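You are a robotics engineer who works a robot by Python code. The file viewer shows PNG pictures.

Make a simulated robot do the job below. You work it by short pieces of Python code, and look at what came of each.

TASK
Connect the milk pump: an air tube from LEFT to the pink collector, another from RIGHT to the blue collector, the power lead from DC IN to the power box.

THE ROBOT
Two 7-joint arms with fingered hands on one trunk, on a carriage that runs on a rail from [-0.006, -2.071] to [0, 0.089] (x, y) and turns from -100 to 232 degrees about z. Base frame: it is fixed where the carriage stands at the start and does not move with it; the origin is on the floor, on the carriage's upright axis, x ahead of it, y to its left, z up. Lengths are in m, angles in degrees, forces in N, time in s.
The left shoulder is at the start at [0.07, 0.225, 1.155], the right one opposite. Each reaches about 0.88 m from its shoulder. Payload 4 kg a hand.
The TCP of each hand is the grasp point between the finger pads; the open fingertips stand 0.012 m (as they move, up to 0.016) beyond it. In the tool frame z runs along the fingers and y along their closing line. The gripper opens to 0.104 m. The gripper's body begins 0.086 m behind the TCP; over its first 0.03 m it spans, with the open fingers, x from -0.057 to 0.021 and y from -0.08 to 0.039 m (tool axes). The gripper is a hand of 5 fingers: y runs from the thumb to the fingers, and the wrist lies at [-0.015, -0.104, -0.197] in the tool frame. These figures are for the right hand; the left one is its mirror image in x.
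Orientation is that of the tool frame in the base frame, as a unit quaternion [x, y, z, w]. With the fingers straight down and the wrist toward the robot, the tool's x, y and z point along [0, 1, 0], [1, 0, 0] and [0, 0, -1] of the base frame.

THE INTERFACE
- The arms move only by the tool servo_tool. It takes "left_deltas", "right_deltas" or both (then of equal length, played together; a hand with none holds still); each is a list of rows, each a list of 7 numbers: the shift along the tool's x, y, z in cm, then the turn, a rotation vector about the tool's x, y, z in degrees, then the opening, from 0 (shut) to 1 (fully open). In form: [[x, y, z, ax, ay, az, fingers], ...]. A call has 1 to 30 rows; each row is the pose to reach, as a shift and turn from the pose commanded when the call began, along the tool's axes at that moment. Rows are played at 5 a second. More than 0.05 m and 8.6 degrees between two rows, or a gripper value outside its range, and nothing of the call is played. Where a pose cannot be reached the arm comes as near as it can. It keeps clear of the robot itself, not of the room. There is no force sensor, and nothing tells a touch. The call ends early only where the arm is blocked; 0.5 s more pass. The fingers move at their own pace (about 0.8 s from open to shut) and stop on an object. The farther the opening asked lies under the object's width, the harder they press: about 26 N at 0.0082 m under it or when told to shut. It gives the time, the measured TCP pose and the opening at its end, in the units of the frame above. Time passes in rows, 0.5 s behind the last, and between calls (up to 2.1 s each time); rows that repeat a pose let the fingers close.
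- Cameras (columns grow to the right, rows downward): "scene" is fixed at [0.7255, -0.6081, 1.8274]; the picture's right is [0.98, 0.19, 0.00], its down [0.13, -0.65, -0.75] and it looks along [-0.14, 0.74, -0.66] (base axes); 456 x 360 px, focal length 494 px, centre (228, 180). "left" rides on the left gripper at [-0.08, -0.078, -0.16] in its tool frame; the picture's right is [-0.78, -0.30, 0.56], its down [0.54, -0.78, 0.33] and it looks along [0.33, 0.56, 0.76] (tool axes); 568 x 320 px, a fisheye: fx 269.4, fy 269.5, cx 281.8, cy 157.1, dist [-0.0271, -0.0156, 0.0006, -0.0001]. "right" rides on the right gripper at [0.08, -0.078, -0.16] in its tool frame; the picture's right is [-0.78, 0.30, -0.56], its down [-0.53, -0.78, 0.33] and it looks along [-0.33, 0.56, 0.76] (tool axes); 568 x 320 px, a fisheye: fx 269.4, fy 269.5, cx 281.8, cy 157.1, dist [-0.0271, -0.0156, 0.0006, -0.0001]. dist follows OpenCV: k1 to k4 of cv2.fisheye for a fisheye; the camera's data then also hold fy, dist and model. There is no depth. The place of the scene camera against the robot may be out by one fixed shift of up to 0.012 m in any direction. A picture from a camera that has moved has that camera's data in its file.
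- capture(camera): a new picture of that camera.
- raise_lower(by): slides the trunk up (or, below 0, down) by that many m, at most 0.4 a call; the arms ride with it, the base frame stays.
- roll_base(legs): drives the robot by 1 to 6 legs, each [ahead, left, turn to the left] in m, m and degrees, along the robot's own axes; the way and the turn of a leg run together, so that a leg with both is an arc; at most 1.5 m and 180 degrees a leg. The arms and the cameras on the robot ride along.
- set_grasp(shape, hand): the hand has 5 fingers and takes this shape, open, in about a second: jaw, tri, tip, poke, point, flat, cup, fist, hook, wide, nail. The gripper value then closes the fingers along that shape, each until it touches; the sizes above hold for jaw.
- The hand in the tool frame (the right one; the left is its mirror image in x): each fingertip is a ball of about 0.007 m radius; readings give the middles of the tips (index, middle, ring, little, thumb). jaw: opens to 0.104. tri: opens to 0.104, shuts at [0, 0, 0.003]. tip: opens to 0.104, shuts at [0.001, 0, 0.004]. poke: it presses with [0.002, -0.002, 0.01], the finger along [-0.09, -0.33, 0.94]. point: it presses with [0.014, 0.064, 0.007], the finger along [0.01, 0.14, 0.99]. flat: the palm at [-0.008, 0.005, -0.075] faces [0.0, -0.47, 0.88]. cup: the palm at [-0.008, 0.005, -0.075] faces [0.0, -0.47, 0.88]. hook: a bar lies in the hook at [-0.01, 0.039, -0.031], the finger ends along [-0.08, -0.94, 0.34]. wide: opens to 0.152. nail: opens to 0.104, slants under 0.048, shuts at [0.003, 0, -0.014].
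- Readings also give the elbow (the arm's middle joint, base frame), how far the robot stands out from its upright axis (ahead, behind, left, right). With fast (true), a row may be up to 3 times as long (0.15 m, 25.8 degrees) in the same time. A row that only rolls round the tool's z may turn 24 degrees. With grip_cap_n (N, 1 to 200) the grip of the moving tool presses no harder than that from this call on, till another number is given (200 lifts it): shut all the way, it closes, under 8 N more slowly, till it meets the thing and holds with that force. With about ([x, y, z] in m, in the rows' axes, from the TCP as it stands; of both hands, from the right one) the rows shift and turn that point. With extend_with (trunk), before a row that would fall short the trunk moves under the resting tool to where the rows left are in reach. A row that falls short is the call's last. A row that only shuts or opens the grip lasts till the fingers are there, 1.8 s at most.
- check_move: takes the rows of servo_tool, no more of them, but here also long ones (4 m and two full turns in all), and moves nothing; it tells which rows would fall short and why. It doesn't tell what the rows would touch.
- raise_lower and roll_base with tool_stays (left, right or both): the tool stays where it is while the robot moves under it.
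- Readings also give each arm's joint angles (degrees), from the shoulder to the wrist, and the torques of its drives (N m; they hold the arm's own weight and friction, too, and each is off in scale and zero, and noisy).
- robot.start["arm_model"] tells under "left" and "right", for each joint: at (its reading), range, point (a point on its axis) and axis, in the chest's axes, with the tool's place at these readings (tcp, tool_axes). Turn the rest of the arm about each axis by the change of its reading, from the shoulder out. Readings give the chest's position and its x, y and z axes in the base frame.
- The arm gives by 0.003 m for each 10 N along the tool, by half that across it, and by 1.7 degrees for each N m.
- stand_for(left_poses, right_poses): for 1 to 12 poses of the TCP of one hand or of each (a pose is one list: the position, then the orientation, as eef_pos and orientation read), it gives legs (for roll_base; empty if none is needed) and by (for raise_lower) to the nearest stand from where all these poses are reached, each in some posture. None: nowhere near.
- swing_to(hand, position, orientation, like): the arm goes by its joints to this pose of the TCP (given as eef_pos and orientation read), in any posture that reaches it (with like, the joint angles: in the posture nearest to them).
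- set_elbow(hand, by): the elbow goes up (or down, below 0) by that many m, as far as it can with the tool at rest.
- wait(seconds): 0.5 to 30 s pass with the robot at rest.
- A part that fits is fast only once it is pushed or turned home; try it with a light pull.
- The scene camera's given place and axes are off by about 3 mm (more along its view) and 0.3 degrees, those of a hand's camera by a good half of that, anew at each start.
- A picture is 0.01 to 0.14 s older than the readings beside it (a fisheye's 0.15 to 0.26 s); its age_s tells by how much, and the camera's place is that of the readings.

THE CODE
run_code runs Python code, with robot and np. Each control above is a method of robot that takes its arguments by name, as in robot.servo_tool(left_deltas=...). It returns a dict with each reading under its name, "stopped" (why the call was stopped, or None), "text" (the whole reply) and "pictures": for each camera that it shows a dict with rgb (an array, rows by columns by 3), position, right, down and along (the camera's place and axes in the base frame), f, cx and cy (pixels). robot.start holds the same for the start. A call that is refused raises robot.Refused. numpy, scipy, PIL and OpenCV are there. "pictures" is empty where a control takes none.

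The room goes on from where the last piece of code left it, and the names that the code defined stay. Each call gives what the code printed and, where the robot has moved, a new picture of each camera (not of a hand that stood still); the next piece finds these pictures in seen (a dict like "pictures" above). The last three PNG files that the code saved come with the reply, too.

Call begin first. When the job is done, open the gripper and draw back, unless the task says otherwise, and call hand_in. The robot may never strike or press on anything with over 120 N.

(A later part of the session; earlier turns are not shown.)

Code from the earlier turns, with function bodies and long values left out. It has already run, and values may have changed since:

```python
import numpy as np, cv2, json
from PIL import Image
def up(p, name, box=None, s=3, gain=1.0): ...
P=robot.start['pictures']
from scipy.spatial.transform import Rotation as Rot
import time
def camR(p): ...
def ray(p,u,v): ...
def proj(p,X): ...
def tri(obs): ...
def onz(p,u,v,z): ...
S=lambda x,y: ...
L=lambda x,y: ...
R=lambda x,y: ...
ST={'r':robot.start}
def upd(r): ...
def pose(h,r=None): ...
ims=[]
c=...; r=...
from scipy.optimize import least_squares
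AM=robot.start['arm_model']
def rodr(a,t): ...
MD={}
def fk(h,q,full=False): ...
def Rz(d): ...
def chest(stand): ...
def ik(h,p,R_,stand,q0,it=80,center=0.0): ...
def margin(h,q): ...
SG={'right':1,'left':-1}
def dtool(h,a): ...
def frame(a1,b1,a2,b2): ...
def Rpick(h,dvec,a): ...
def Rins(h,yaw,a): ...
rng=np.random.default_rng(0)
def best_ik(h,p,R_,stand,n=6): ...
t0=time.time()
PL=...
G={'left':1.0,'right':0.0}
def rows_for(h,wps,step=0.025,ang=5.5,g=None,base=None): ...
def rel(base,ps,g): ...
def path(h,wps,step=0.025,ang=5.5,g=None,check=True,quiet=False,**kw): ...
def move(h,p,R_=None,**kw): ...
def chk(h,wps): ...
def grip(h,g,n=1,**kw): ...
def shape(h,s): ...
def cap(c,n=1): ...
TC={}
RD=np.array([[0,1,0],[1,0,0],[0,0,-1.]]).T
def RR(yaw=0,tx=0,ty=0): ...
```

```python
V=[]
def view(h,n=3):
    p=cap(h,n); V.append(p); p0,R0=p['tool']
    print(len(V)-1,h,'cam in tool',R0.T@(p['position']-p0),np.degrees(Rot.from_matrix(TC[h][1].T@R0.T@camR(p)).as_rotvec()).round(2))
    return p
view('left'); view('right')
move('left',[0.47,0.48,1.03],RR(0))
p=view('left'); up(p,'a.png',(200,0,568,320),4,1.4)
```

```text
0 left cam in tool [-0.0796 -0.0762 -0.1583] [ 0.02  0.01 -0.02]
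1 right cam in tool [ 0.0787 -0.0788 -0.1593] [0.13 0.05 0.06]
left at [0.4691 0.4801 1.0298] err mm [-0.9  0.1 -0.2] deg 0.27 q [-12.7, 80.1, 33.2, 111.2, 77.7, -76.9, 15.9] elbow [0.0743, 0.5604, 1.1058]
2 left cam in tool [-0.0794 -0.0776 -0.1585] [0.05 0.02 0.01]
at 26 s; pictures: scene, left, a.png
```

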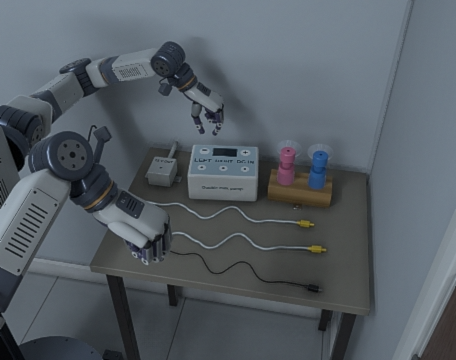

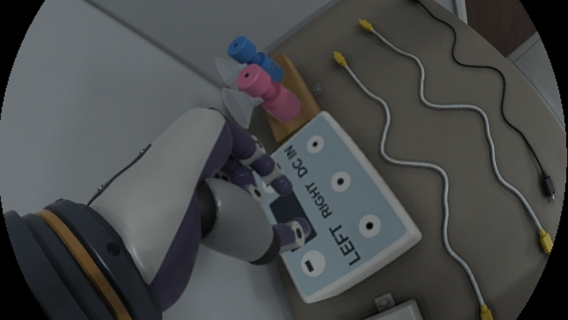

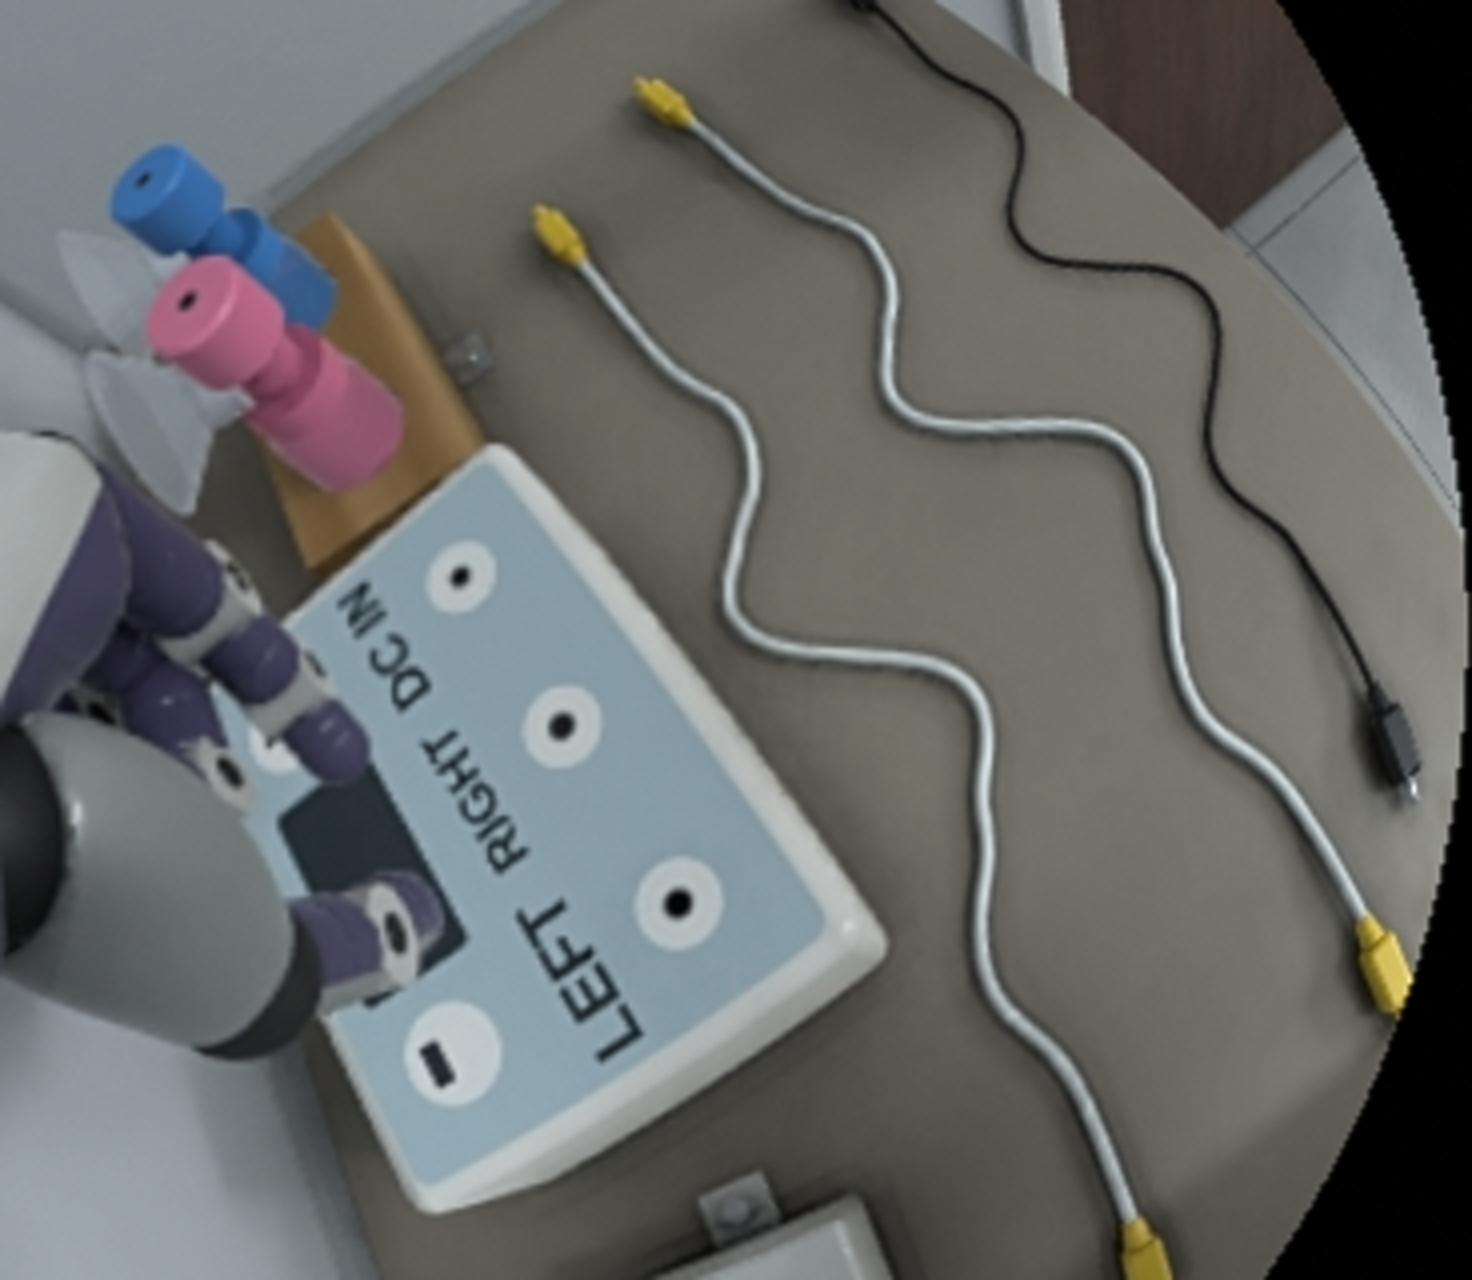

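```python
views=[([0.60,0.50,1.08],RR(0)),([0.70,0.50,1.08],RR(10,10,0)),([0.70,0.47,1.07],RR(35,15,0)),([0.56,0.48,1.04],RR(40,10,0)),
([0.40,0.46,1.04],RR(30,0,0)),([0.36,0.47,1.02],RR(-10,-10,0)),([0.50,0.40,1.05],RR(0,20,-30)),([0.64,0.44,1.08],RR(0,20,-30))]
for p,R_ in views:
    t=chk('left',[(p,R_)])
    if not t.startswith('every'): print('skip',p,t[:300]); continue
    move('left',p,R_); view('left')
def sheet(ps,name,cols=3,s=1.0,gain=1.4):
    ims=[cv2.resize(p['rgb'] if isinstance(p,dict) else p,None,fx=s,fy=s,interpolation=cv2.INTER_CUBIC) for p in ps]
    while len(ims)%cols: ims.append(np.zeros_like(ims[0]))
    im=np.vstack([np.hstack(ims[i:i+cols]) for i in range(0,len(ims),cols)])
    Image.fromarray(np.clip(im*gain,0,255).astype(np.uint8)).save(name)
sheet(V[2:],'a.png')
```

```text
left at [0.6022 0.5009 1.0812] err mm [2.2 0.9 1.2] deg 0.16 q [-35.2, 116.6, 33.1, 80.0, 108.4, -52.2, 6.1] elbow [0.1772, 0.5249, 1.2789]
3 left cam in tool [-0.0799 -0.0774 -0.1596] [ 0.17 -0.06  0.06]
left at [0.6993 0.4971 1.0785] err mm [-0.7 -2.9 -1.5] deg 0.35 q [-61.5, 141.2, 42.3, 37.5, 126.0, -64.0, -0.2] elbow [0.3184, 0.4277, 1.2737]
4 left cam in tool [-0.0797 -0.0761 -0.1602] [-0.   -0.14 -0.1 ]
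left at [0.7009 0.4712 1.071 ] err mm [0.9 1.2 1. ] deg 0.36 q [-61.7, 146.6, 38.0, 37.8, 120.5, -69.5, 30.2] elbow [0.3345, 0.3981, 1.2808]
5 left cam in tool [-0.0798 -0.0772 -0.1591] [ 0.03 -0.07  0.02]
left at [0.5608 0.4799 1.0395] err mm [ 0.8 -0.1 -0.5] deg 0.31 q [-30.3, 125.9, 19.2, 90.6, 97.4, -60.5, 61.1] elbow [0.1918, 0.4965, 1.322]
6 left cam in tool [-0.0803 -0.0765 -0.1593] [-0.01 -0.1  -0.13]
left at [0.3973 0.4581 1.0404] err mm [-2.7 -1.9  0.4] deg 0.44 q [32.6, 118.1, -30.5, 131.2, 76.5, -59.8, 67.1] elbow [0.0063, 0.5292, 1.2934]
7 left cam in tool [-0.0793 -0.0763 -0.1586] [ 0.05 -0.1   0.06]
left at [0.3609 0.4717 1.0209] err mm [0.9 1.7 0.9] deg 0.12 q [60.9, 125.9, -66.7, 127.3, 111.7, -32.8, -11.9] elbow [-0.0864, 0.5091, 1.2515]
8 left cam in tool [-0.0801 -0.0774 -0.159 ] [ 0.18 -0.04  0.1 ]
left at [0.4987 0.4004 1.0474] err mm [-1.3  0.4 -2.6] deg 0.13 q [55.3, 73.2, -32.2, 89.5, 102.4, -90.1, 23.9] elbow [0.1699, 0.5472, 1.1084]
9 left cam in tool [-0.0792 -0.0778 -0.1598] [ 0.13 -0.05 -0.04]
left at [0.6392 0.4408 1.0813] err mm [-0.8  0.8  1.3] deg 0.2 q [86.8, 43.9, -41.5, 35.3, 80.3, -100.8, 0.9] elbow [0.3275, 0.4492, 1.1573]
10 left cam in tool [-0.0794 -0.0766 -0.1604] [ 0.06 -0.1  -0.04]
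at 43 s; pictures: scene, left, a.png
```

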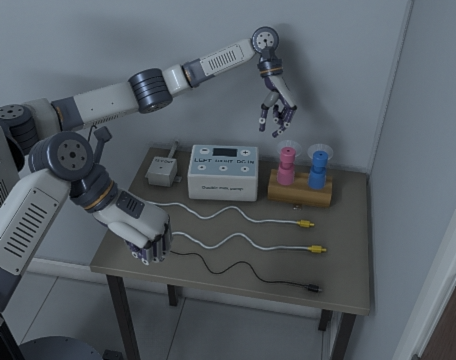

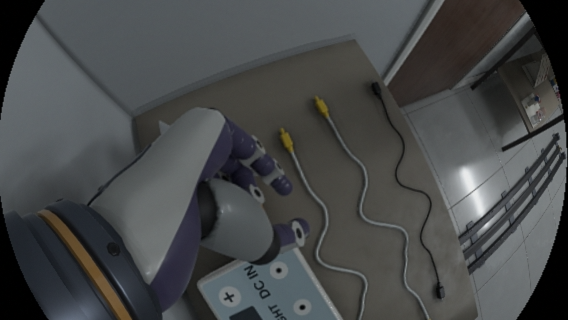

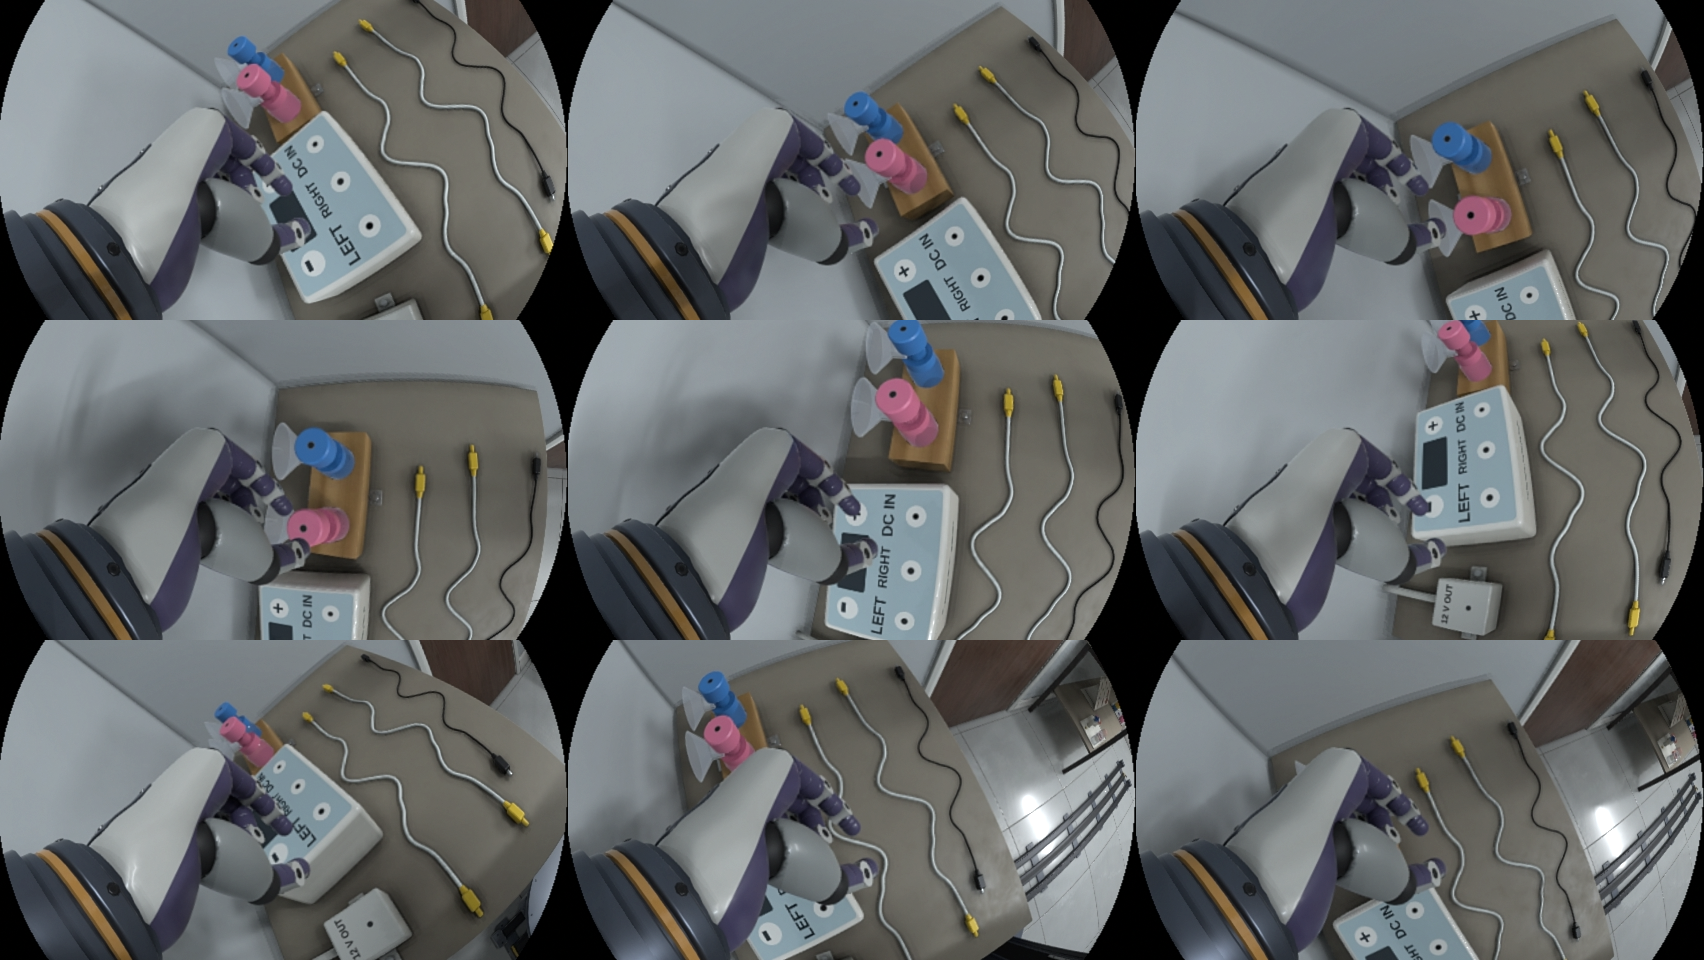

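```python
LM={'pink':np.array([0.683,0.4916,0.988]),'blue':np.array([0.7717,0.4913,0.988]),'DC':np.array([0.568,0.463,0.924]),'RIGHT':np.array([0.513,0.463,0.924]),'LEFT':np.array([0.457,0.463,0.924]),'box':np.array([0.3126,0.480,0.88])}
def lin(im): return (im.astype(float)/255)**2.2
def dot(p,uv,srch=6,r=5):
    g=lin(p['rgb']).max(2) ; H,W=g.shape; u,v=int(round(uv[0])),int(round(uv[1]))
    if u<srch+r+2 or v<srch+2 or u>W-srch-r-3 or v>H-srch-3: return None
    g=np.pad(g,12,mode='edge'); u+=12; v+=12
    sc=cv2.GaussianBlur(g,(0,0),1.2)/cv2.GaussianBlur(g,(0,0),4)
    w=sc[v-srch:v+srch+1,u-srch:u+srch+1]; j,i=np.unravel_index(w.argmin(),w.shape); u=u-srch+i; v=v-srch+j
    yy,xx=np.mgrid[v-9:v+10,u-9:u+10]; pt=g[v-9:v+10,u-9:u+10]; cu,cv_=u,v
    for k in range(4):
        d=np.hypot(xx-cu,yy-cv_); bg=np.median(pt[(d>r-0.5)&(d<r+1.2)]); wt=np.clip(0.85*bg-pt,0,None)*(d<r)
        if wt.sum()<=0: return None
        cu,cv_=(wt*xx).sum()/wt.sum(),(wt*yy).sum()/wt.sum()
    return cu-12,cv_-12,pt[9,9]/bg
def detect(idx,name='a.png',PV=None):
    out={}; rowsim=[]
    for i in idx:
        p=V[i]; row=[]
        for k,X in LM.items():
            q=PV(p) if PV else p
            uv=proj(q,X); dist=np.linalg.norm(X-p['position']); d=dot(p,uv,r=max(3,min(7,0.0045*p['f']/dist))) if np.all(np.isfinite(uv)) else None
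            t=np.zeros((120,120,3),np.uint8)
            if d is not None:
                t=cv2.resize(cv2.getRectSubPix(p['rgb'],(30,30),(d[0],d[1])),(120,120),interpolation=cv2.INTER_CUBIC)
                cv2.circle(t,(60,60),1,(255,0,0),-1)
                if d[2]<0.45: out[(i,k)]=np.array(d[:2])
                cv2.putText(t,f"{i} {k} {d[2]:.2f}",(2,12),0,0.4,(255,255,0),1)
            row.append(t)
        rowsim.append(np.vstack(row))
    Image.fromarray(np.hstack(rowsim)).save(name); return out
OB=detect([0]+list(range(2,11)))
```

```text
at 43 s; pictures: a.png
```

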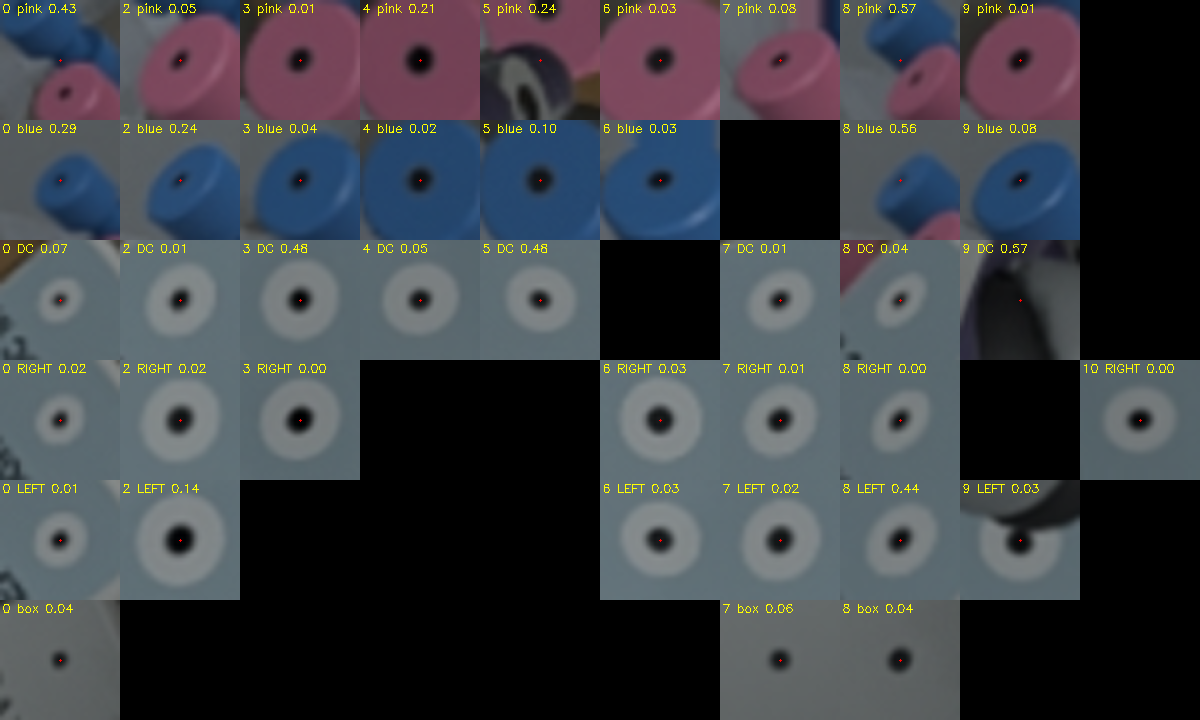

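```python
for k in [(0,'pink'),(5,'pink'),(9,'LEFT'),(0,'blue')]: OB.pop(k,None)
def addob(i,k,uv):
    p=V[i]; dist=np.linalg.norm(LM[k]-p['position']); d=dot(p,uv,srch=2,r=max(3,min(7,0.0045*p['f']/dist))); print(i,k,d)
    if d: OB[(i,k)]=np.array(d[:2])
addob(0,'pink',(276,77.5)); addob(5,'pink',(303,208)); addob(3,'DC',(387,236)); addob(5,'DC',(334,282)); addob(6,'DC',(348,196)); addob(10,'DC',(279,270))
def yellow(p):
    a=p['rgb'].astype(float); y=(a[...,0]+a[...,1])/2-a[...,2]
    return (y>35)&(a[...,1]>0.72*a[...,0])&(a[...,2]<0.5*a[...,1])
YM={k:np.array(PL[k][0]) for k in ['t1L','t2L','t1R','t2R']}
def ydet(idx):
    out={}
    for i in idx:
        p=V[i]; n,lab,st,cen=cv2.connectedComponentsWithStats(yellow(p).astype(np.uint8))
        for k,X in YM.items():
            uv=proj(p,X)
            if n<2: continue
            j=1+np.argmin(np.linalg.norm(cen[1:]-uv,axis=1))
            if np.linalg.norm(cen[j]-uv)<10 and st[j,4]>20 and st[j,1]>1 and st[j,1]+st[j,3]<318 and np.hypot(cen[j][0]-282,cen[j][1]-157)<262: out[(i,k)]=cen[j]
    return out
OY=ydet([0]+list(range(2,11)))
def corr(p,x):
    q=dict(p); R_=camR(p); q['position']=p['position']+R_@x[:3]; R2=R_@Rot.from_rotvec(x[3:6]).as_matrix()
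    q['right'],q['down'],q['along']=R2.T; return q
CAL={'left':np.zeros(6),'right':np.zeros(6)}
def BA(sp=0.0006,sa=0.08):
    obs=[(i,k,uv,0.25) for (i,k),uv in OB.items()]+[(i,k,uv,0.8) for (i,k),uv in OY.items()]
    ks=list(LM)+list(YM); vs=sorted({o[0] for o in obs}); X0=np.array([LM[k] if k in LM else YM[k] for k in ks])
    def un(x): return {'left':x[:6],'right':x[6:12]},x[12:12+3*len(ks)].reshape(-1,3),x[12+3*len(ks):].reshape(-1,6)
    def f(x):
        c,X,dv=un(x); cams={i:corr(V[i],c[V[i]['cam']]+dv[j]) for j,i in enumerate(vs)}
        r=[(proj(cams[i],X[ks.index(k)])-uv)/s for i,k,uv,s in obs]
        return np.r_[np.ravel(r),(dv[:,:3]/sp).ravel(),(dv[:,3:]/np.radians(sa)).ravel(),x[0:3]/0.002,x[3:6]/np.radians(0.25),x[6:9]/0.002,x[9:12]/np.radians(0.25)]
    x0=np.r_[np.zeros(12),X0.ravel(),np.zeros(6*len(vs))]
    s=least_squares(f,x0,x_scale=0.001,loss='soft_l1',f_scale=2); c,X,dv=un(s.x)
    sd=np.sqrt(np.diag(np.linalg.inv(s.jac.T@s.jac))); sc,sX,_=un(sd)
    for h in c: CAL[h]=c[h].copy(); print(h,(c[h][:3]*1000).round(2),np.degrees(c[h][3:]).round(2),'+-',(sc[h][:3]*1000).round(2),np.degrees(sc[h][3:]).round(2))
    for j,k in enumerate(ks):
        (LM if k in LM else YM)[k]=X[j].copy(); print(k,X[j],(sX[j]*1000).round(2))
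    r=s.fun[:2*len(obs)].reshape(-1,2); print('rms',np.sqrt((r[:len(OB)]**2).mean())*0.25,np.sqrt((r[len(OB):]**2).mean())*0.8,'bad',[(o[0],o[1],(e*o[3]).round(1)) for o,e in zip(obs,r) if np.abs(e).max()>3])
    print('view offsets rms mm',(dv[:,:3].std(0)*1000).round(2),'deg',np.degrees(dv[:,3:].std(0)).round(3))
    return dict(zip(vs,dv))
DV=BA()
```

```text
0 pink (np.float64(275.781901979826), np.float64(77.88888140489483), np.float64(0.18597676768443483))
5 pink (np.float64(302.83848975900014), np.float64(207.98701924418248), np.float64(0.02899118654710781))
3 DC (np.float64(386.0345066651092), np.float64(235.86388965208815), np.float64(0.0008046421653732581))
5 DC None
6 DC (np.float64(347.21988077418285), np.float64(196.00670171136142), np.float64(0.00042731327263925993))
10 DC (np.float64(278.3425227509302), np.float64(270.0191890445562), np.float64(0.0014249260782451718))
left [ 0.48  1.5  -0.57] [-0.07  0.04  0.06] +- [1.09 1.12 1.  ] [0.12 0.13 0.11]
right [ 0.  0. -0.] [ 0.  0. -0.] +- [2. 2. 2.] [0.25 0.25 0.25]
pink [0.6923 0.4972 0.9802] [0.95 0.94 1.31]
blue [0.7823 0.4968 0.9805] [1.08 1.05 1.46]
DC [0.5757 0.4717 0.9171] [0.92 0.92 1.2 ]
RIGHT [0.5142 0.4638 0.917 ] [0.93 0.92 1.16]
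LEFT [0.4527 0.456  0.9168] [0.94 0.91 1.22]
box [0.3177 0.4872 0.8689] [0.97 1.03 1.9 ]
t1L [0.2698 0.3782 0.8206] [ 1.79  2.17 21.  ]
t2L [0.307  0.2603 0.8257] [1.28 1.9  3.96]
t1R [0.7638 0.3754 0.8271] [1.4  1.27 2.15]
t2R [0.7996 0.2878 0.8278] [1.55 1.46 2.22]
rms 0.06078406959507492 0.16863712771625705 bad []
view offsets rms mm [0.46 0.39 0.2 ] deg [0.042 0.047 0.022]
at 43 s; pictures: none, as the robot has not moved
```

```python
def clear_ok(ps,p):
    # crude clearance of elbow / forearm / wrist
    e,w=ps[3],ps[5]; m=1
    for t in np.linspace(0,1,6):
        c=e+(w-e)*t; r=0.06-0.012*t
        m=min(m,0.63-c[1]-r,0.93-c[0]-r)
        d=np.linalg.norm(np.maximum(0,np.maximum(np.array([0.23,0.13,0])-c,c-np.array([0.93,0.63,0.82]))))-r; m=min(m,d)
    return m
t0=time.time()
for stand in [(0,45,1.155),(0.08,50,1.155),(0.08,65,1.155),(0.0,60,1.155),(-0.08,60,1.155),(0.0,60,1.25)]:
    print(stand)
    o=[]
    for k in ['t1L','t2L','pL']:
        p,d=PL[k]; b=best_ik('right',np.array(p),Rpick('right',d,58),stand,4); o.append(f"{k}:{'--' if b is None else (int(b[1]),round(float(clear_ok(b[2],p)),2))}")
    print('  pick',o)
    for k in ['LEFT','RIGHT','box']:
        o=[]
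        for yaw in [90,110,130,150,170]:
            p=LM[k]+[0,0,0.015]; b=best_ik('right',p,Rins('right',yaw,58),stand,4); o.append(f"{yaw}:{'--' if b is None else (int(b[1]),round(float(clear_ok(b[2],p)),2))}")
        print('  ',k,o)
    for k in ['pink','blue','DC']:
        o=[]
        for yaw in [60,40,20,0,-20]:
            p=LM[k]+[0,0,0.015]; b=best_ik('right',p,Rins('right',yaw,-40),stand,4); o.append(f"{yaw}:{'--' if b is None else (int(b[1]),round(float(clear_ok(b[2],p)),2))}")
        print('  ',k,o)
print(time.time()-t0)
```

```text
(0, 45, 1.155)
  pick ['t1L:(41, 0.11)', 't2L:(25, 0.13)', 'pL:(28, 0.13)']
   LEFT ['90:(29, 0.18)', '110:(41, 0.17)', '130:(40, 0.14)', '150:(46, 0.16)', '170:(56, 0.18)']
   RIGHT ['90:(37, 0.17)', '110:(48, 0.17)', '130:(49, 0.18)', '150:(52, 0.14)', '170:(49, 0.15)']
   box ['90:(15, 0.11)', '110:(25, 0.07)', '130:(37, 0.12)', '150:(43, 0.13)', '170:(46, 0.13)']
   pink ['60:--', '40:(18, 0.18)', '20:(45, 0.24)', '0:(39, 0.2)', '-20:(34, 0.18)']
   blue ['60:--', '40:--', '20:--', '0:--', '-20:--']
   DC ['60:(9, 0.21)', '40:(35, 0.11)', '20:(35, 0.1)', '0:(30, 0.08)', '-20:(29, 0.2)']
(0.08, 50, 1.155)
  pick ['t1L:(23, 0.07)', 't2L:(12, 0.11)', 'pL:(17, 0.13)']
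   LEFT ['90:(28, -0.01)', '110:(21, 0.09)', '130:(21, 0.15)', '150:(28, 0.15)', '170:(40, 0.18)']
   RIGHT ['90:(33, 0.0)', '110:(28, 0.1)', '130:(30, 0.13)', '150:(38, 0.18)', '170:(52, 0.18)']
   box ['90:(13, 0.15)', '110:(26, -0.01)', '130:(21, 0.07)', '150:(23, 0.13)', '170:(31, 0.13)']
   pink ['60:(30, 0.12)', '40:(59, 0.18)', '20:(49, 0.24)', '0:(46, 0.17)', '-20:(28, 0.08)']
   blue ['60:--', '40:--', '20:(46, 0.15)', '0:(58, 0.2)', '-20:(33, 0.18)']
   DC ['60:(53, 0.14)', '40:(51, 0.21)', '20:(39, 0.04)', '0:(33, 0.1)', '-20:(23, -0.0)']
(0.08, 65, 1.155)
  pick ['t1L:(13, 0.13)', 't2L:(4, 0.13)', 'pL:(11, 0.13)']
   LEFT ['90:(16, -0.05)', '110:(10, 0.18)', '130:(10, 0.18)', '150:(17, 0.18)', '170:(29, 0.18)']
   RIGHT ['90:(20, -0.04)', '110:(16, 0.18)', '130:(19, 0.18)', '150:(27, 0.08)', '170:(40, 0.18)']
   box ['90:(17, -0.05)', '110:(16, 0.09)', '130:(11, 0.07)', '150:(12, 0.01)', '170:(19, 0.12)']
   pink ['60:(49, 0.12)', '40:(19, 0.18)', '20:(54, 0.24)', '0:(42, 0.16)', '-20:(22, 0.18)']
   blue ['60:--', '40:(41, 0.09)', '20:(59, 0.15)', '0:(48, 0.14)', '-20:(43, 0.18)']
   DC ['60:(53, 0.14)', '40:(40, 0.05)', '20:(30, 0.19)', '0:(27, 0.19)', '-20:(23, -0.03)']
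(0.0, 60, 1.155)
  pick ['t1L:(29, 0.1)', 't2L:(15, 0.11)', 'pL:(19, 0.13)']
   LEFT ['90:(25, 0.02)', '110:(28, 0.04)', '130:(6, 0.05)', '150:(33, 0.14)', '170:(44, 0.18)']
   RIGHT ['90:--', '110:(34, 0.12)', '130:(35, 0.18)', '150:(43, 0.17)', '170:(57, 0.15)']
   box ['90:(21, -0.01)', '110:(32, 0.01)', '130:(29, 0.04)', '150:(30, 0.06)', '170:(37, 0.13)']
   pink ['60:(16, 0.12)', '40:(53, 0.18)', '20:(45, 0.24)', '0:(44, 0.16)', '-20:(25, 0.09)']
   blue ['60:--', '40:--', '20:(39, 0.15)', '0:(35, 0.14)', '-20:(40, 0.14)']
   DC ['60:(48, 0.12)', '40:(56, 0.21)', '20:(47, 0.2)', '0:(32, 0.02)', '-20:(24, 0.2)']
(-0.08, 60, 1.155)
  pick ['t1L:(44, 0.11)', 't2L:(26, 0.13)', 'pL:(28, 0.13)']
   LEFT ['90:(28, 0.11)', '110:(45, 0.11)', '130:(43, 0.18)', '150:(48, 0.17)', '170:(58, 0.14)']
   RIGHT ['90:(37, 0.11)', '110:(51, 0.13)', '130:(51, 0.16)', '150:(58, 0.17)', '170:(56, 0.18)']
   box ['90:(22, 0.14)', '110:(30, 0.06)', '130:(45, 0.13)', '150:(46, 0.13)', '170:(42, 0.07)']
   pink ['60:--', '40:(19, 0.18)', '20:(45, 0.24)', '0:(49, 0.2)', '-20:(36, 0.18)']
   blue ['60:--', '40:--', '20:--', '0:--', '-20:--']
   DC ['60:(49, 0.18)', '40:(62, 0.18)', '20:(35, 0.08)', '0:(20, 0.21)', '-20:(30, 0.2)']
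(0.0, 60, 1.25)
  pick ['t1L:(39, 0.13)', 't2L:(26, 0.13)', 'pL:(30, 0.13)']
   LEFT ['90:(31, 0.09)', '110:(36, 0.18)', '130:(35, 0.11)', '150:(41, 0.18)', '170:(5, 0.18)']
   RIGHT ['90:(40, 0.11)', '110:(42, 0.18)', '130:(43, 0.18)', '150:(50, 0.14)', '170:(64, 0.18)']
   box ['90:(27, 0.09)', '110:(30, 0.07)', '130:(39, 0.13)', '150:(40, 0.11)', '170:(47, 0.12)']
   pink ['60:--', '40:(48, 0.18)', '20:(45, 0.16)', '0:(48, 0.17)', '-20:(39, 0.16)']
   blue ['60:--', '40:--', '20:(33, 0.15)', '0:(39, 0.2)', '-20:(38, 0.18)']
   DC ['60:(62, 0.2)', '40:(63, 0.21)', '20:(37, 0.1)', '0:(40, 0.11)', '-20:(30, 0.09)']
16.417723178863525
at 43 s; pictures: none, as the robot has not moved
```

```python
path('left',[([0.50,0.38,1.08],RR(0)),([0.42,0.34,1.0],RR(0))])
move('left',[0.39,0.31,0.90],RR(0)); p=view('left',6); up(p,'a.png',(280,100,500,320),6,1.5)
move('left',[0.36,0.33,0.92],RR(-30,-10,0)); p=view('left',6)
move('left',[0.38,0.30,1.10],RR(-60,-25,0)); p=view('left',3)
sheet(V[-3:],'b.png',2,1.4)
print(onz(P['scene'],0,200,1.0),onz(P['scene'],0,300,0))
```

```text
left at [0.4215 0.3413 0.9997] err mm [ 1.5  1.3 -0.3] deg 0.3 q [49.4, 93.3, -40.7, 136.6, 70.7, -68.3, 48.9] elbow [0.0756, 0.5653, 1.1704]
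left at [0.3867 0.3092 0.8963] err mm [-3.3 -0.8 -3.7] deg 0.47 q [37.2, 92.3, -53.6, 144.0, 43.7, -59.3, 65.8] elbow [0.0816, 0.5633, 1.1547]
11 left cam in tool [-0.0801 -0.0761 -0.1605] [ 0.04 -0.04  0.09]
left at [0.3643 0.3282 0.9231] err mm [ 4.3 -1.8  3.1] deg 0.75 q [25.5, 116.1, -54.3, 139.9, 67.3, -9.4, 20.8] elbow [0.0221, 0.5377, 1.282]
12 left cam in tool [-0.0797 -0.0771 -0.1596] [ 0.11 -0.05 -0.02]
left at [0.3805 0.3005 1.1   ] err mm [0.5 0.5 0. ] deg 0.61 q [11.3, 140.8, -34.0, 124.5, 31.3, 50.9, 65.3] elbow [0.0356, 0.447, 1.4113]
13 left cam in tool [-0.0786 -0.0771 -0.1607] [ 0.02 -0.22  0.04]
[0.0136 0.1436 1.    ] [-0.5062  0.4673  0.    ]
at 51 s; pictures: scene, left, a.png, b.png
```

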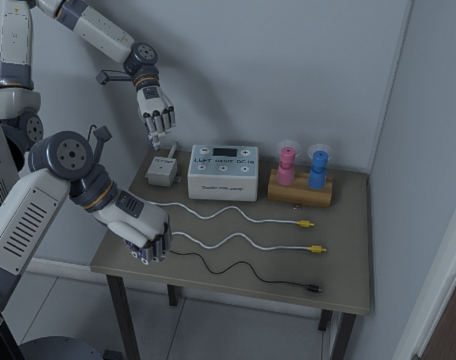

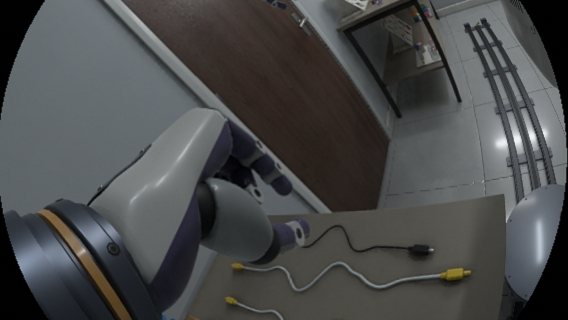

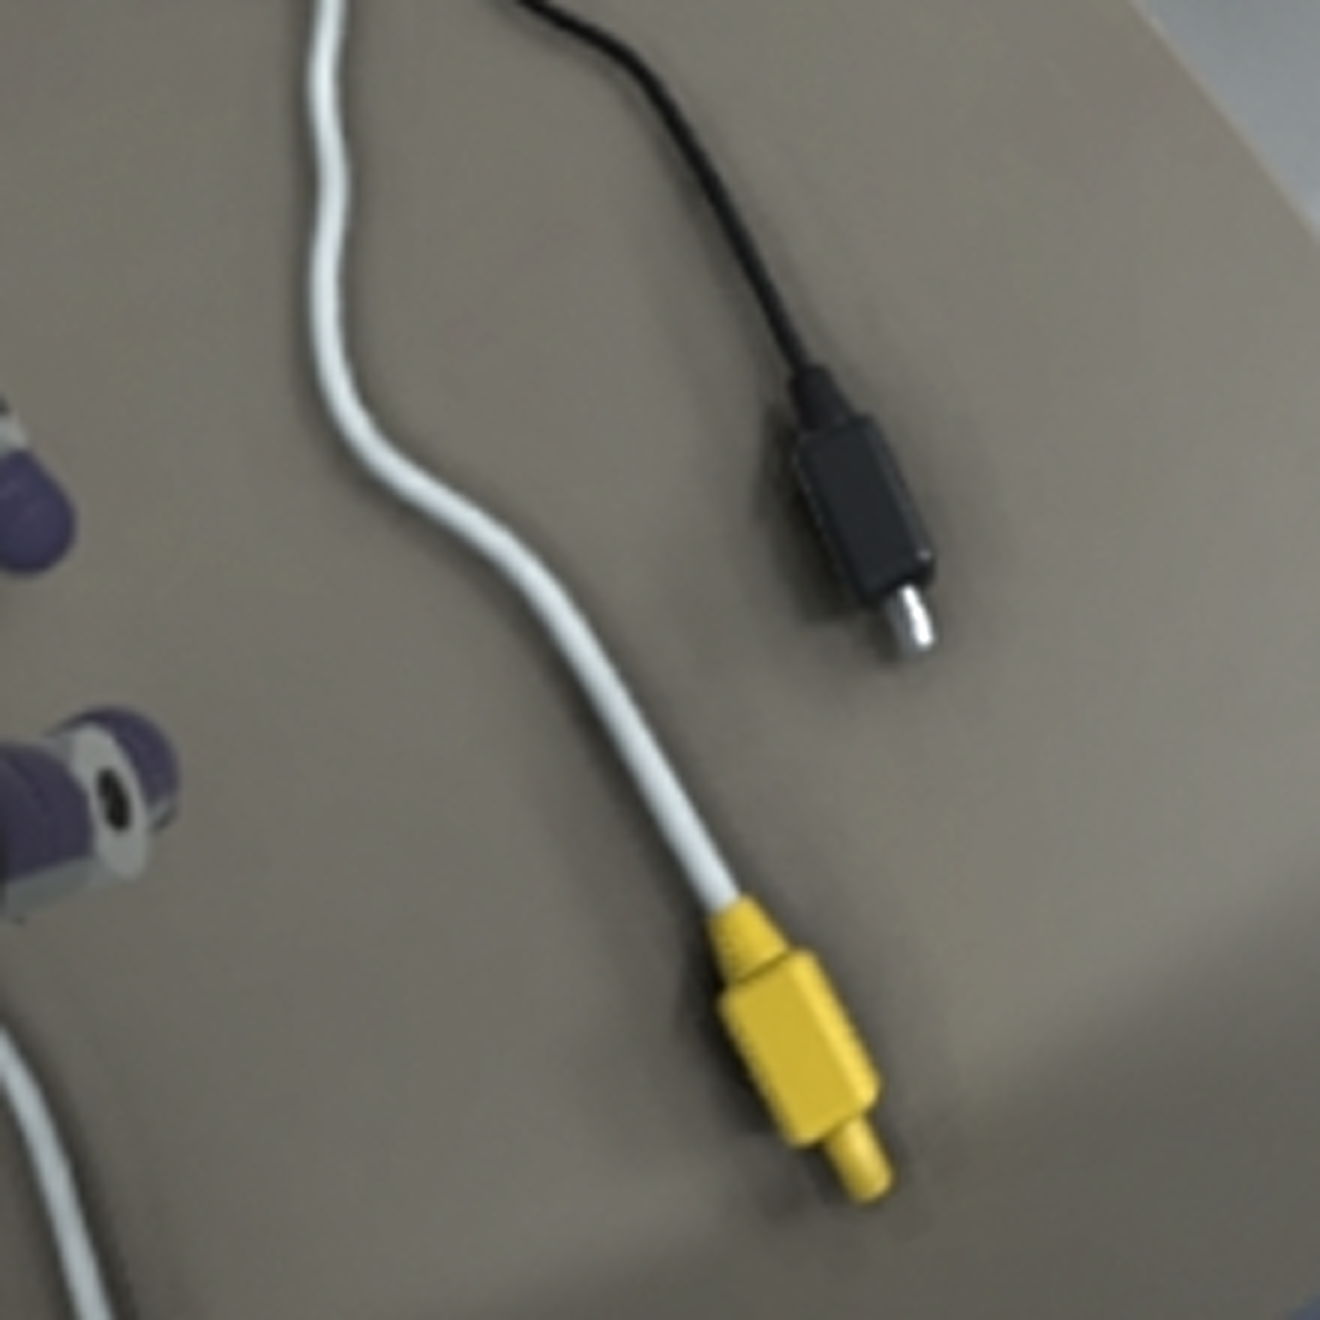

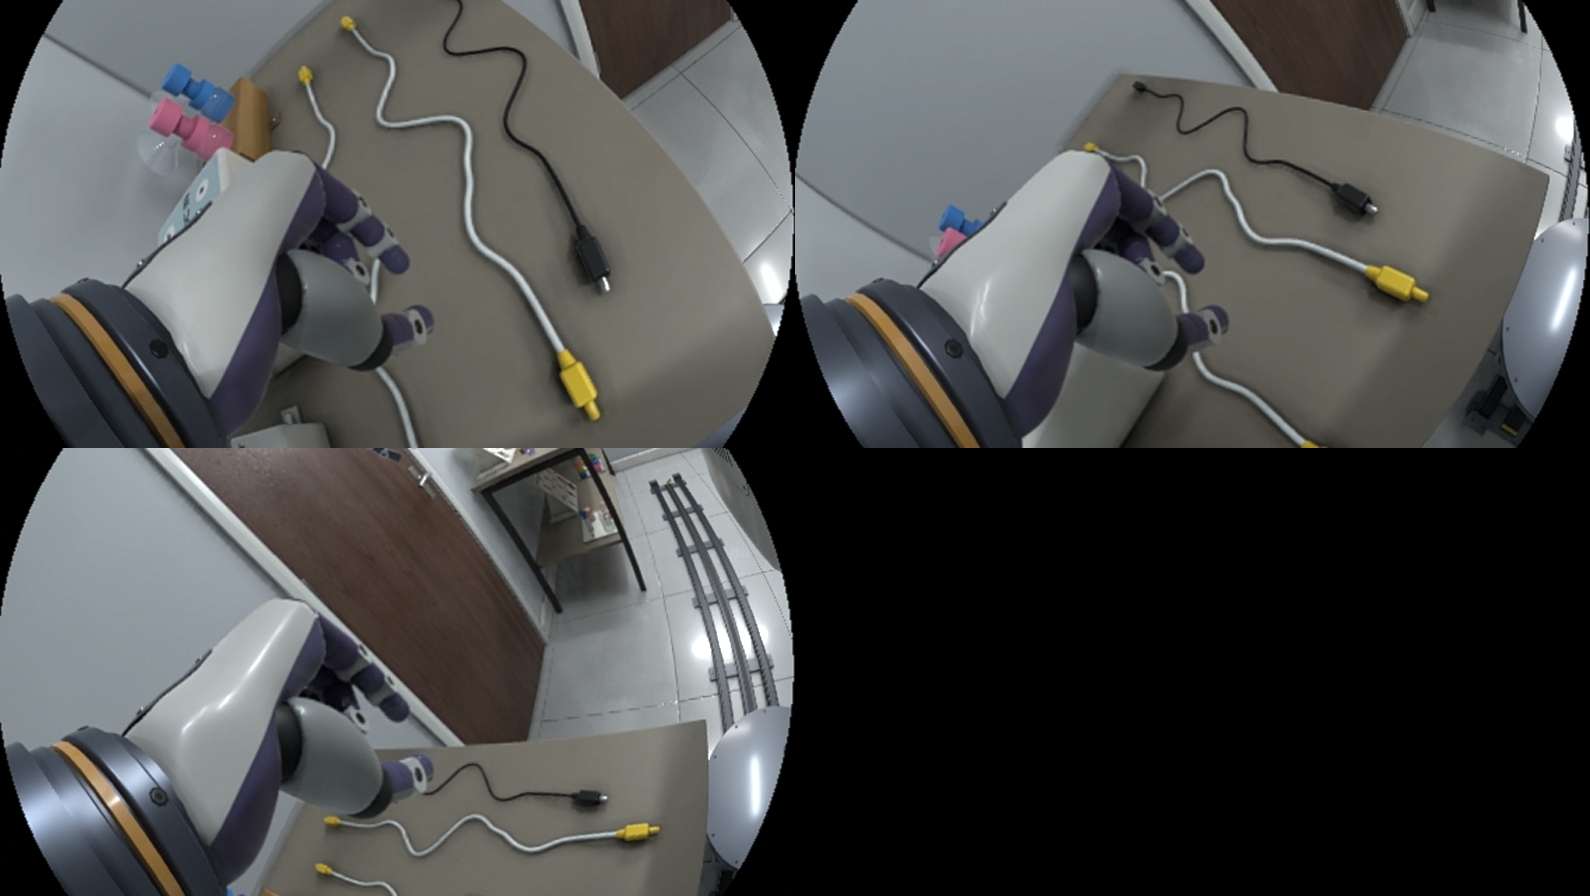

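```python
HS=np.array([[0,0,-0.012,0.024],[-0.018,0.008,-0.055,0.042],[-0.017,-0.015,-0.10,0.048],[-0.015,-0.07,-0.15,0.048],[-0.015,-0.104,-0.197,0.055],[0.08,-0.078,-0.165,0.028]])
def spheres(h,p,R_,ps=None):
    s=HS.copy(); s[:,0]*=SG[h]; s[:,:3]=s[:,:3]@R_.T+p
    if ps is not None:
        a=[np.r_[ps[3]+(ps[5]-ps[3])*t,0.062-0.012*t] for t in np.linspace(0,0.85,5)]+[np.r_[ps[1]+(ps[3]-ps[1])*t,0.062] for t in (0.4,0.7)]
        s=np.vstack([s,a])
    return s
BOX={'table':([0.23,0.13,0],[0.935,0.635,0.821]),'pump':([0.41,0.43,0.8],[0.61,0.575,0.92]),'pbox':([0.28,0.455,0.8],[0.355,0.535,0.87]),
 'stand':([0.645,0.46,0.8],[0.83,0.535,0.87]),'pink':([0.655,0.472,0.8],[0.73,0.575,0.985]),'blue':([0.745,0.472,0.8],[0.82,0.575,0.985]),
 'wallY':([-2,0.635,0],[2,1,3]),'wallX':([0.935,-2,0],[2,1,3])}
def clearance(s,skip=()):
    best=(9,None,None)
    for k,(lo,hi) in BOX.items():
        if k in skip: continue
        d=np.linalg.norm(np.maximum(0,np.maximum(np.array(lo)-s[:,:3],s[:,:3]-np.array(hi))),axis=1)-s[:,3]
        if d.min()<best[0]: best=(round(float(d.min()),3),k,int(d.argmin()))
    return best
def gap(a,b): return (np.linalg.norm(a[:,None,:3]-b[None,:,:3],axis=2)-a[:,None,3]-b[None,:,3]).min()
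CT={h:(np.array([0.08*SG[h],-0.078,-0.16]),TC[h][1]) for h in SG}
def look_pose(h,T,az,el,dist,uv,roll):
    az,el=np.radians([az,el]); w=np.array([np.cos(az)*np.cos(el),np.sin(az)*np.cos(el),np.sin(el)]); C=T+dist*w
    cam=dict(P[h]); cam['right'],cam['down'],cam['along']=np.eye(3); dc=ray(cam,*uv)[1]
    Rc=rodr(-w,np.radians(roll))@frame(dc,[0,1,0],-w,[0,0,-1]); R_=Rc@CT[h][1].T
    return C-R_@CT[h][0],R_
def plan_obs(T,stand,other,azs,els,dists,uvs=((350,160),(420,160),(380,90),(380,240),(470,160)),rolls=range(-180,180,30),mincl=0.03,top=8,h='left'):
    res=[]
    for az in azs:
     for el in els:
      for d in dists:
       for uv in uvs:
        for ro in rolls:
            p,R_=look_pose(h,T,az,el,d,uv,ro); s=spheres(h,p,R_)
            if clearance(s)[0]<mincl or gap(s,other)<mincl: continue
            c,Rc=chest(stand); sh=c+Rc@np.array([0.07,-0.225*SG[h],0])
            if not 0.24<np.linalg.norm(s[4,:3]-sh)<0.64: continue
            b=best_ik(h,p,R_,stand,2)
            if b is None: continue
            s=spheres(h,p,R_,b[2]); cl=clearance(s); gp=gap(s,other)
            if cl[0]>=mincl and gp>=mincl: res.append((min(cl[0],gp,0.07)*500+min(b[1],35),az,el,d,uv,ro,cl,round(gp,3),b[0].round(0),p,R_))
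    res.sort(key=lambda r:-r[0])
    for r in res[:top]: print(round(r[0]),*r[1:9],r[9].round(3))
    return res
stand=(0,50,1.2); t0=time.time()
pi=LM['LEFT']+[0,0,0.03]; Ri=Rins('right',150,58); b=best_ik('right',pi,Ri,stand,6); other=spheres('right',pi,Ri,b[2]); print(b[0].round(0),other.round(3))
res=plan_obs(LM['LEFT']+[0,0,0.01],stand,other,[170,185],[25,40],[0.18,0.23],top=14); print(len(res),time.time()-t0)
```

```text
[ 35.  26. -35. 100.  57. -49. -84.] [[ 0.448  0.447  0.953  0.024]
 [ 0.427  0.428  0.991  0.042]
 [ 0.428  0.383  1.014  0.048]
 [ 0.454  0.318  1.039  0.048]
 [ 0.463  0.266  1.064  0.055]
 [ 0.429  0.259  0.966  0.028]
 [ 0.448 -0.035  0.955  0.062]
 [ 0.451  0.029  0.979  0.059]
 [ 0.454  0.093  1.002  0.057]
 [ 0.458  0.157  1.025  0.054]
 [ 0.461  0.221  1.048  0.052]
 [ 0.31  -0.069  1.102  0.062]
 [ 0.379 -0.052  1.029  0.062]]
64 185 25 0.23 (470, 160) 60 (0.058, 'wallY', 1) 0.061 [ 55.  39. -64.  98.  -6.  -8.  39.] [0.408 0.543 1.042]
59 185 25 0.18 (470, 160) 60 (0.055, 'wallY', 1) 0.048 [ 51.  29. -57.  87.  29.  -6.  -3.] [0.454 0.547 1.021]
58 185 40 0.23 (380, 90) 60 (0.046, 'wallY', 1) 0.047 [ 74.  32. -77.  88.  58. -43.  -9.] [0.407 0.553 0.982]
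58 170 25 0.18 (470, 160) -150 (0.053, 'table', 1) 0.046 [  68.   32.  -88.  103. -101.   42.   -1.] [0.39  0.342 0.911]
57 170 25 0.23 (470, 160) -150 (0.049, 'wallY', 6) 0.054 [  69.   40.  -87.  111. -100.   43.   -0.] [0.345 0.35  0.932]
57 185 40 0.23 (470, 160) 90 (0.044, 'wallY', 6) 0.044 [  97.   30. -107.   91.   42.   -2.    1.] [0.466 0.491 1.073]
55 185 40 0.18 (470, 160) 60 (0.051, 'wallY', 1) 0.051 [  43.    7.  -26.   82. -132.   43.  130.] [0.478 0.549 1.016]
55 185 25 0.23 (380, 90) 60 (0.04, 'pump', 0) 0.048 [ 46.  29. -46.  96.  45. -40. -22.] [0.394 0.552 0.971]
54 185 40 0.23 (420, 160) 60 (0.051, 'wallY', 6) 0.038 [ 72.  32. -75.  88.  66. -27. -17.] [0.44  0.53  1.014]
54 185 40 0.23 (470, 160) 60 (0.038, 'wallY', 6) 0.065 [  91.   35. -103.   92.    2.  -13.   61.] [0.439 0.546 1.048]
53 185 40 0.18 (470, 160) -120 (0.036, 'table', 1) 0.051 [  70.   24.  -90.  104. -122.   68.    8.] [0.379 0.359 0.879]
53 185 25 0.23 (470, 160) 90 (0.047, 'wallY', 6) 0.036 [ 70.  39. -80. 100. -21.  -2.  39.] [0.427 0.488 1.072]
53 185 25 0.23 (420, 160) 60 (0.052, 'wallY', 6) 0.036 [ 66.  39. -78.  94.  27.  -7.  18.] [0.417 0.528 1.009]
52 185 40 0.18 (470, 160) 90 (0.054, 'wallY', 6) 0.033 [  92.   23. -106.   81.   -2.    1.   43.] [0.504 0.494 1.041]
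29 1.9587035179138184
at 51 s; pictures: none, as the robot has not moved
```

```python
def cur_stand(r=None):
    r=r or ST['r']; c=r['chest position']; ax=np.array(r['chest axes']); return (c[1],np.degrees(np.arctan2(ax[0][1],ax[0][0])),c[2])
def fkw(h,q,stand=None):
    c,Rc=chest(stand or cur_stand()); p,R_,ps,_=fk(h,q,True); return Rc@p+c,Rc@R_,ps@Rc.T+c
def qnow(h): return np.array(ST['r'][h+'_joint angles'])
def arm_s(h,q=None,stand=None):
    p,R_,ps=fkw(h,qnow(h) if q is None else q,stand); return spheres(h,p,R_,ps)
OTH={'left':'right','right':'left'}
def swing_check(h,q1,verbose=False):
    q0=qnow(h); o=arm_s(OTH[h]); w=(9,); gp=9
    for t in np.linspace(0,1,21):
        s=arm_s(h,q0+(np.array(q1)-q0)*t); c=clearance(s); w=min(w,c,key=lambda x:x[0]); gp=min(gp,gap(s,o))
        if verbose and int(t*20)%4==0: print(round(t,2),s[0,:3],s[6,:3],c)
    return w,round(gp,3)
def swing(h,p,R_,q):
    r=upd(robot.swing_to(hand=h,position=[float(x) for x in p],orientation=[float(x) for x in Rot.from_matrix(R_).as_quat()],like=[float(x) for x in q]))
    print(h,'swung',r[h+'_eef_pos'],r[h+'_joint angles'],r[h+'_elbow']); return r
qpark=[30,28,-35,118,-10,-15,39]
print(fkw('left',qpark)[0], swing_check('left',qpark,True))
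for hd in [0,25,50]: 
    print(hd,clearance(arm_s('left',qpark,(0,hd,1.155))),clearance(arm_s('right',None,(0,hd,1.155))), fkw('left',qpark,(0,hd,1.155))[0])
```

```text
0.0 [0.3776 0.3058 1.1112] [0.0359 0.449  1.4094] (0.116, 'wallY', 4)
0.2 [0.4203 0.298  1.0667] [0.0467 0.5303 1.3048] (0.043, 'wallY', 6)
0.4 [0.4706 0.2594 1.035 ] [0.0783 0.5649 1.1812] (0.008, 'wallY', 6)
0.6 [0.5207 0.1954 1.0274] [0.1271 0.5475 1.0597] (0.026, 'wallY', 6)
0.8 [0.5612 0.1154 1.0498] [0.1842 0.4807 0.9603] (0.057, 'pbox', 7)
1.0 [0.5829 0.0309 1.1017] [0.237  0.3749 0.8982] (0.015, 'table', 6)
[0.5929 0.0249 1.0987] ((0.008, 'wallY', 6), np.float64(0.127))
0 (0.015, 'table', 6) (0.384, 'wallX', 1) [0.5929 0.0245 1.099 ]
25 (0.099, 'table', 8) (0.358, 'table', 0) [0.5269 0.2728 1.099 ]
50 (0.124, 'wallY', 1) (0.28, 'pump', 0) [0.3623 0.4699 1.099 ]
at 51 s; pictures: none, as the robot has not moved
```

```python
r=upd(robot.raise_lower(by=0.12)); print(cur_stand())
r=upd(robot.roll_base(legs=[[0,-0.10,0]])); print(cur_stand(), r['robot x, y, heading'])
qpark=[22,26,-25,118,-10,-15,39]
w=swing_check('left',qpark,True); print(w)
if w[0][0]>0.05 and w[1]>0.05:
    p,R_,_=fkw('left',qpark); swing('left',p,R_,qpark)
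    for hd in [0,25,50]: print(hd,clearance(arm_s('left',None,(-0.1,hd,cur_stand()[2]))),clearance(arm_s('right',None,(-0.1,hd,cur_stand()[2]))))
```

```text
(0.0015, np.float64(0.0), 1.2737)
(-0.0975, np.float64(0.1088618500778896), 1.2744) [-0.0001, -0.0965, 0.2]
0.0 [0.3769 0.2083 1.2306] [0.0347 0.3516 1.5286] (0.214, 'wallY', 4)
0.2 [0.4213 0.194  1.1872] [0.0505 0.4335 1.4231] (0.14, 'wallY', 6)
0.4 [0.4721 0.1565 1.16  ] [0.0805 0.4673 1.2968] (0.106, 'wallY', 6)
0.6 [0.523  0.1045 1.1555] [0.1207 0.4479 1.1703] (0.125, 'wallY', 6)
0.8 [0.5673 0.0478 1.1731] [0.1641 0.3783 1.064 ] (0.177, 'pbox', 6)
1.0 [ 0.5996 -0.0069  1.2064] [0.202  0.2693 0.9944] (0.114, 'table', 6)
((0.106, 'wallY', 6), np.float64(0.188))
Traceback (most recent call last):
  File "code14", line 7, in <module>
    p,R_,_=fkw('left',qpark); swing('left',p,R_,qpark)
                              ~~~~~^^^^^^^^^^^^^^^^^^^
  File "code13", line 17, in swing
    r=upd(robot.swing_to(hand=h,position=[float(x) for x in p],orientation=[float(x) for x in Rot.from_matrix(R_).as_quat()],like=[float(x) for x in q]))
          ~~~~~~~~~~~~~~^^^^^^^^^^^^^^^^^^^^^^^^^^^^^^^^^^^^^^^^^^^^^^^^^^^^^^^^^^^^^^^^^^^^^^^^^^^^^^^^^^^^^^^^^^^^^^^^^^^^^^^^^^^^^^^^^^^^^^^^^^^^^^^^
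Refused: it found no way there; nothing moved
at 55 s; pictures: scene, right, left
```

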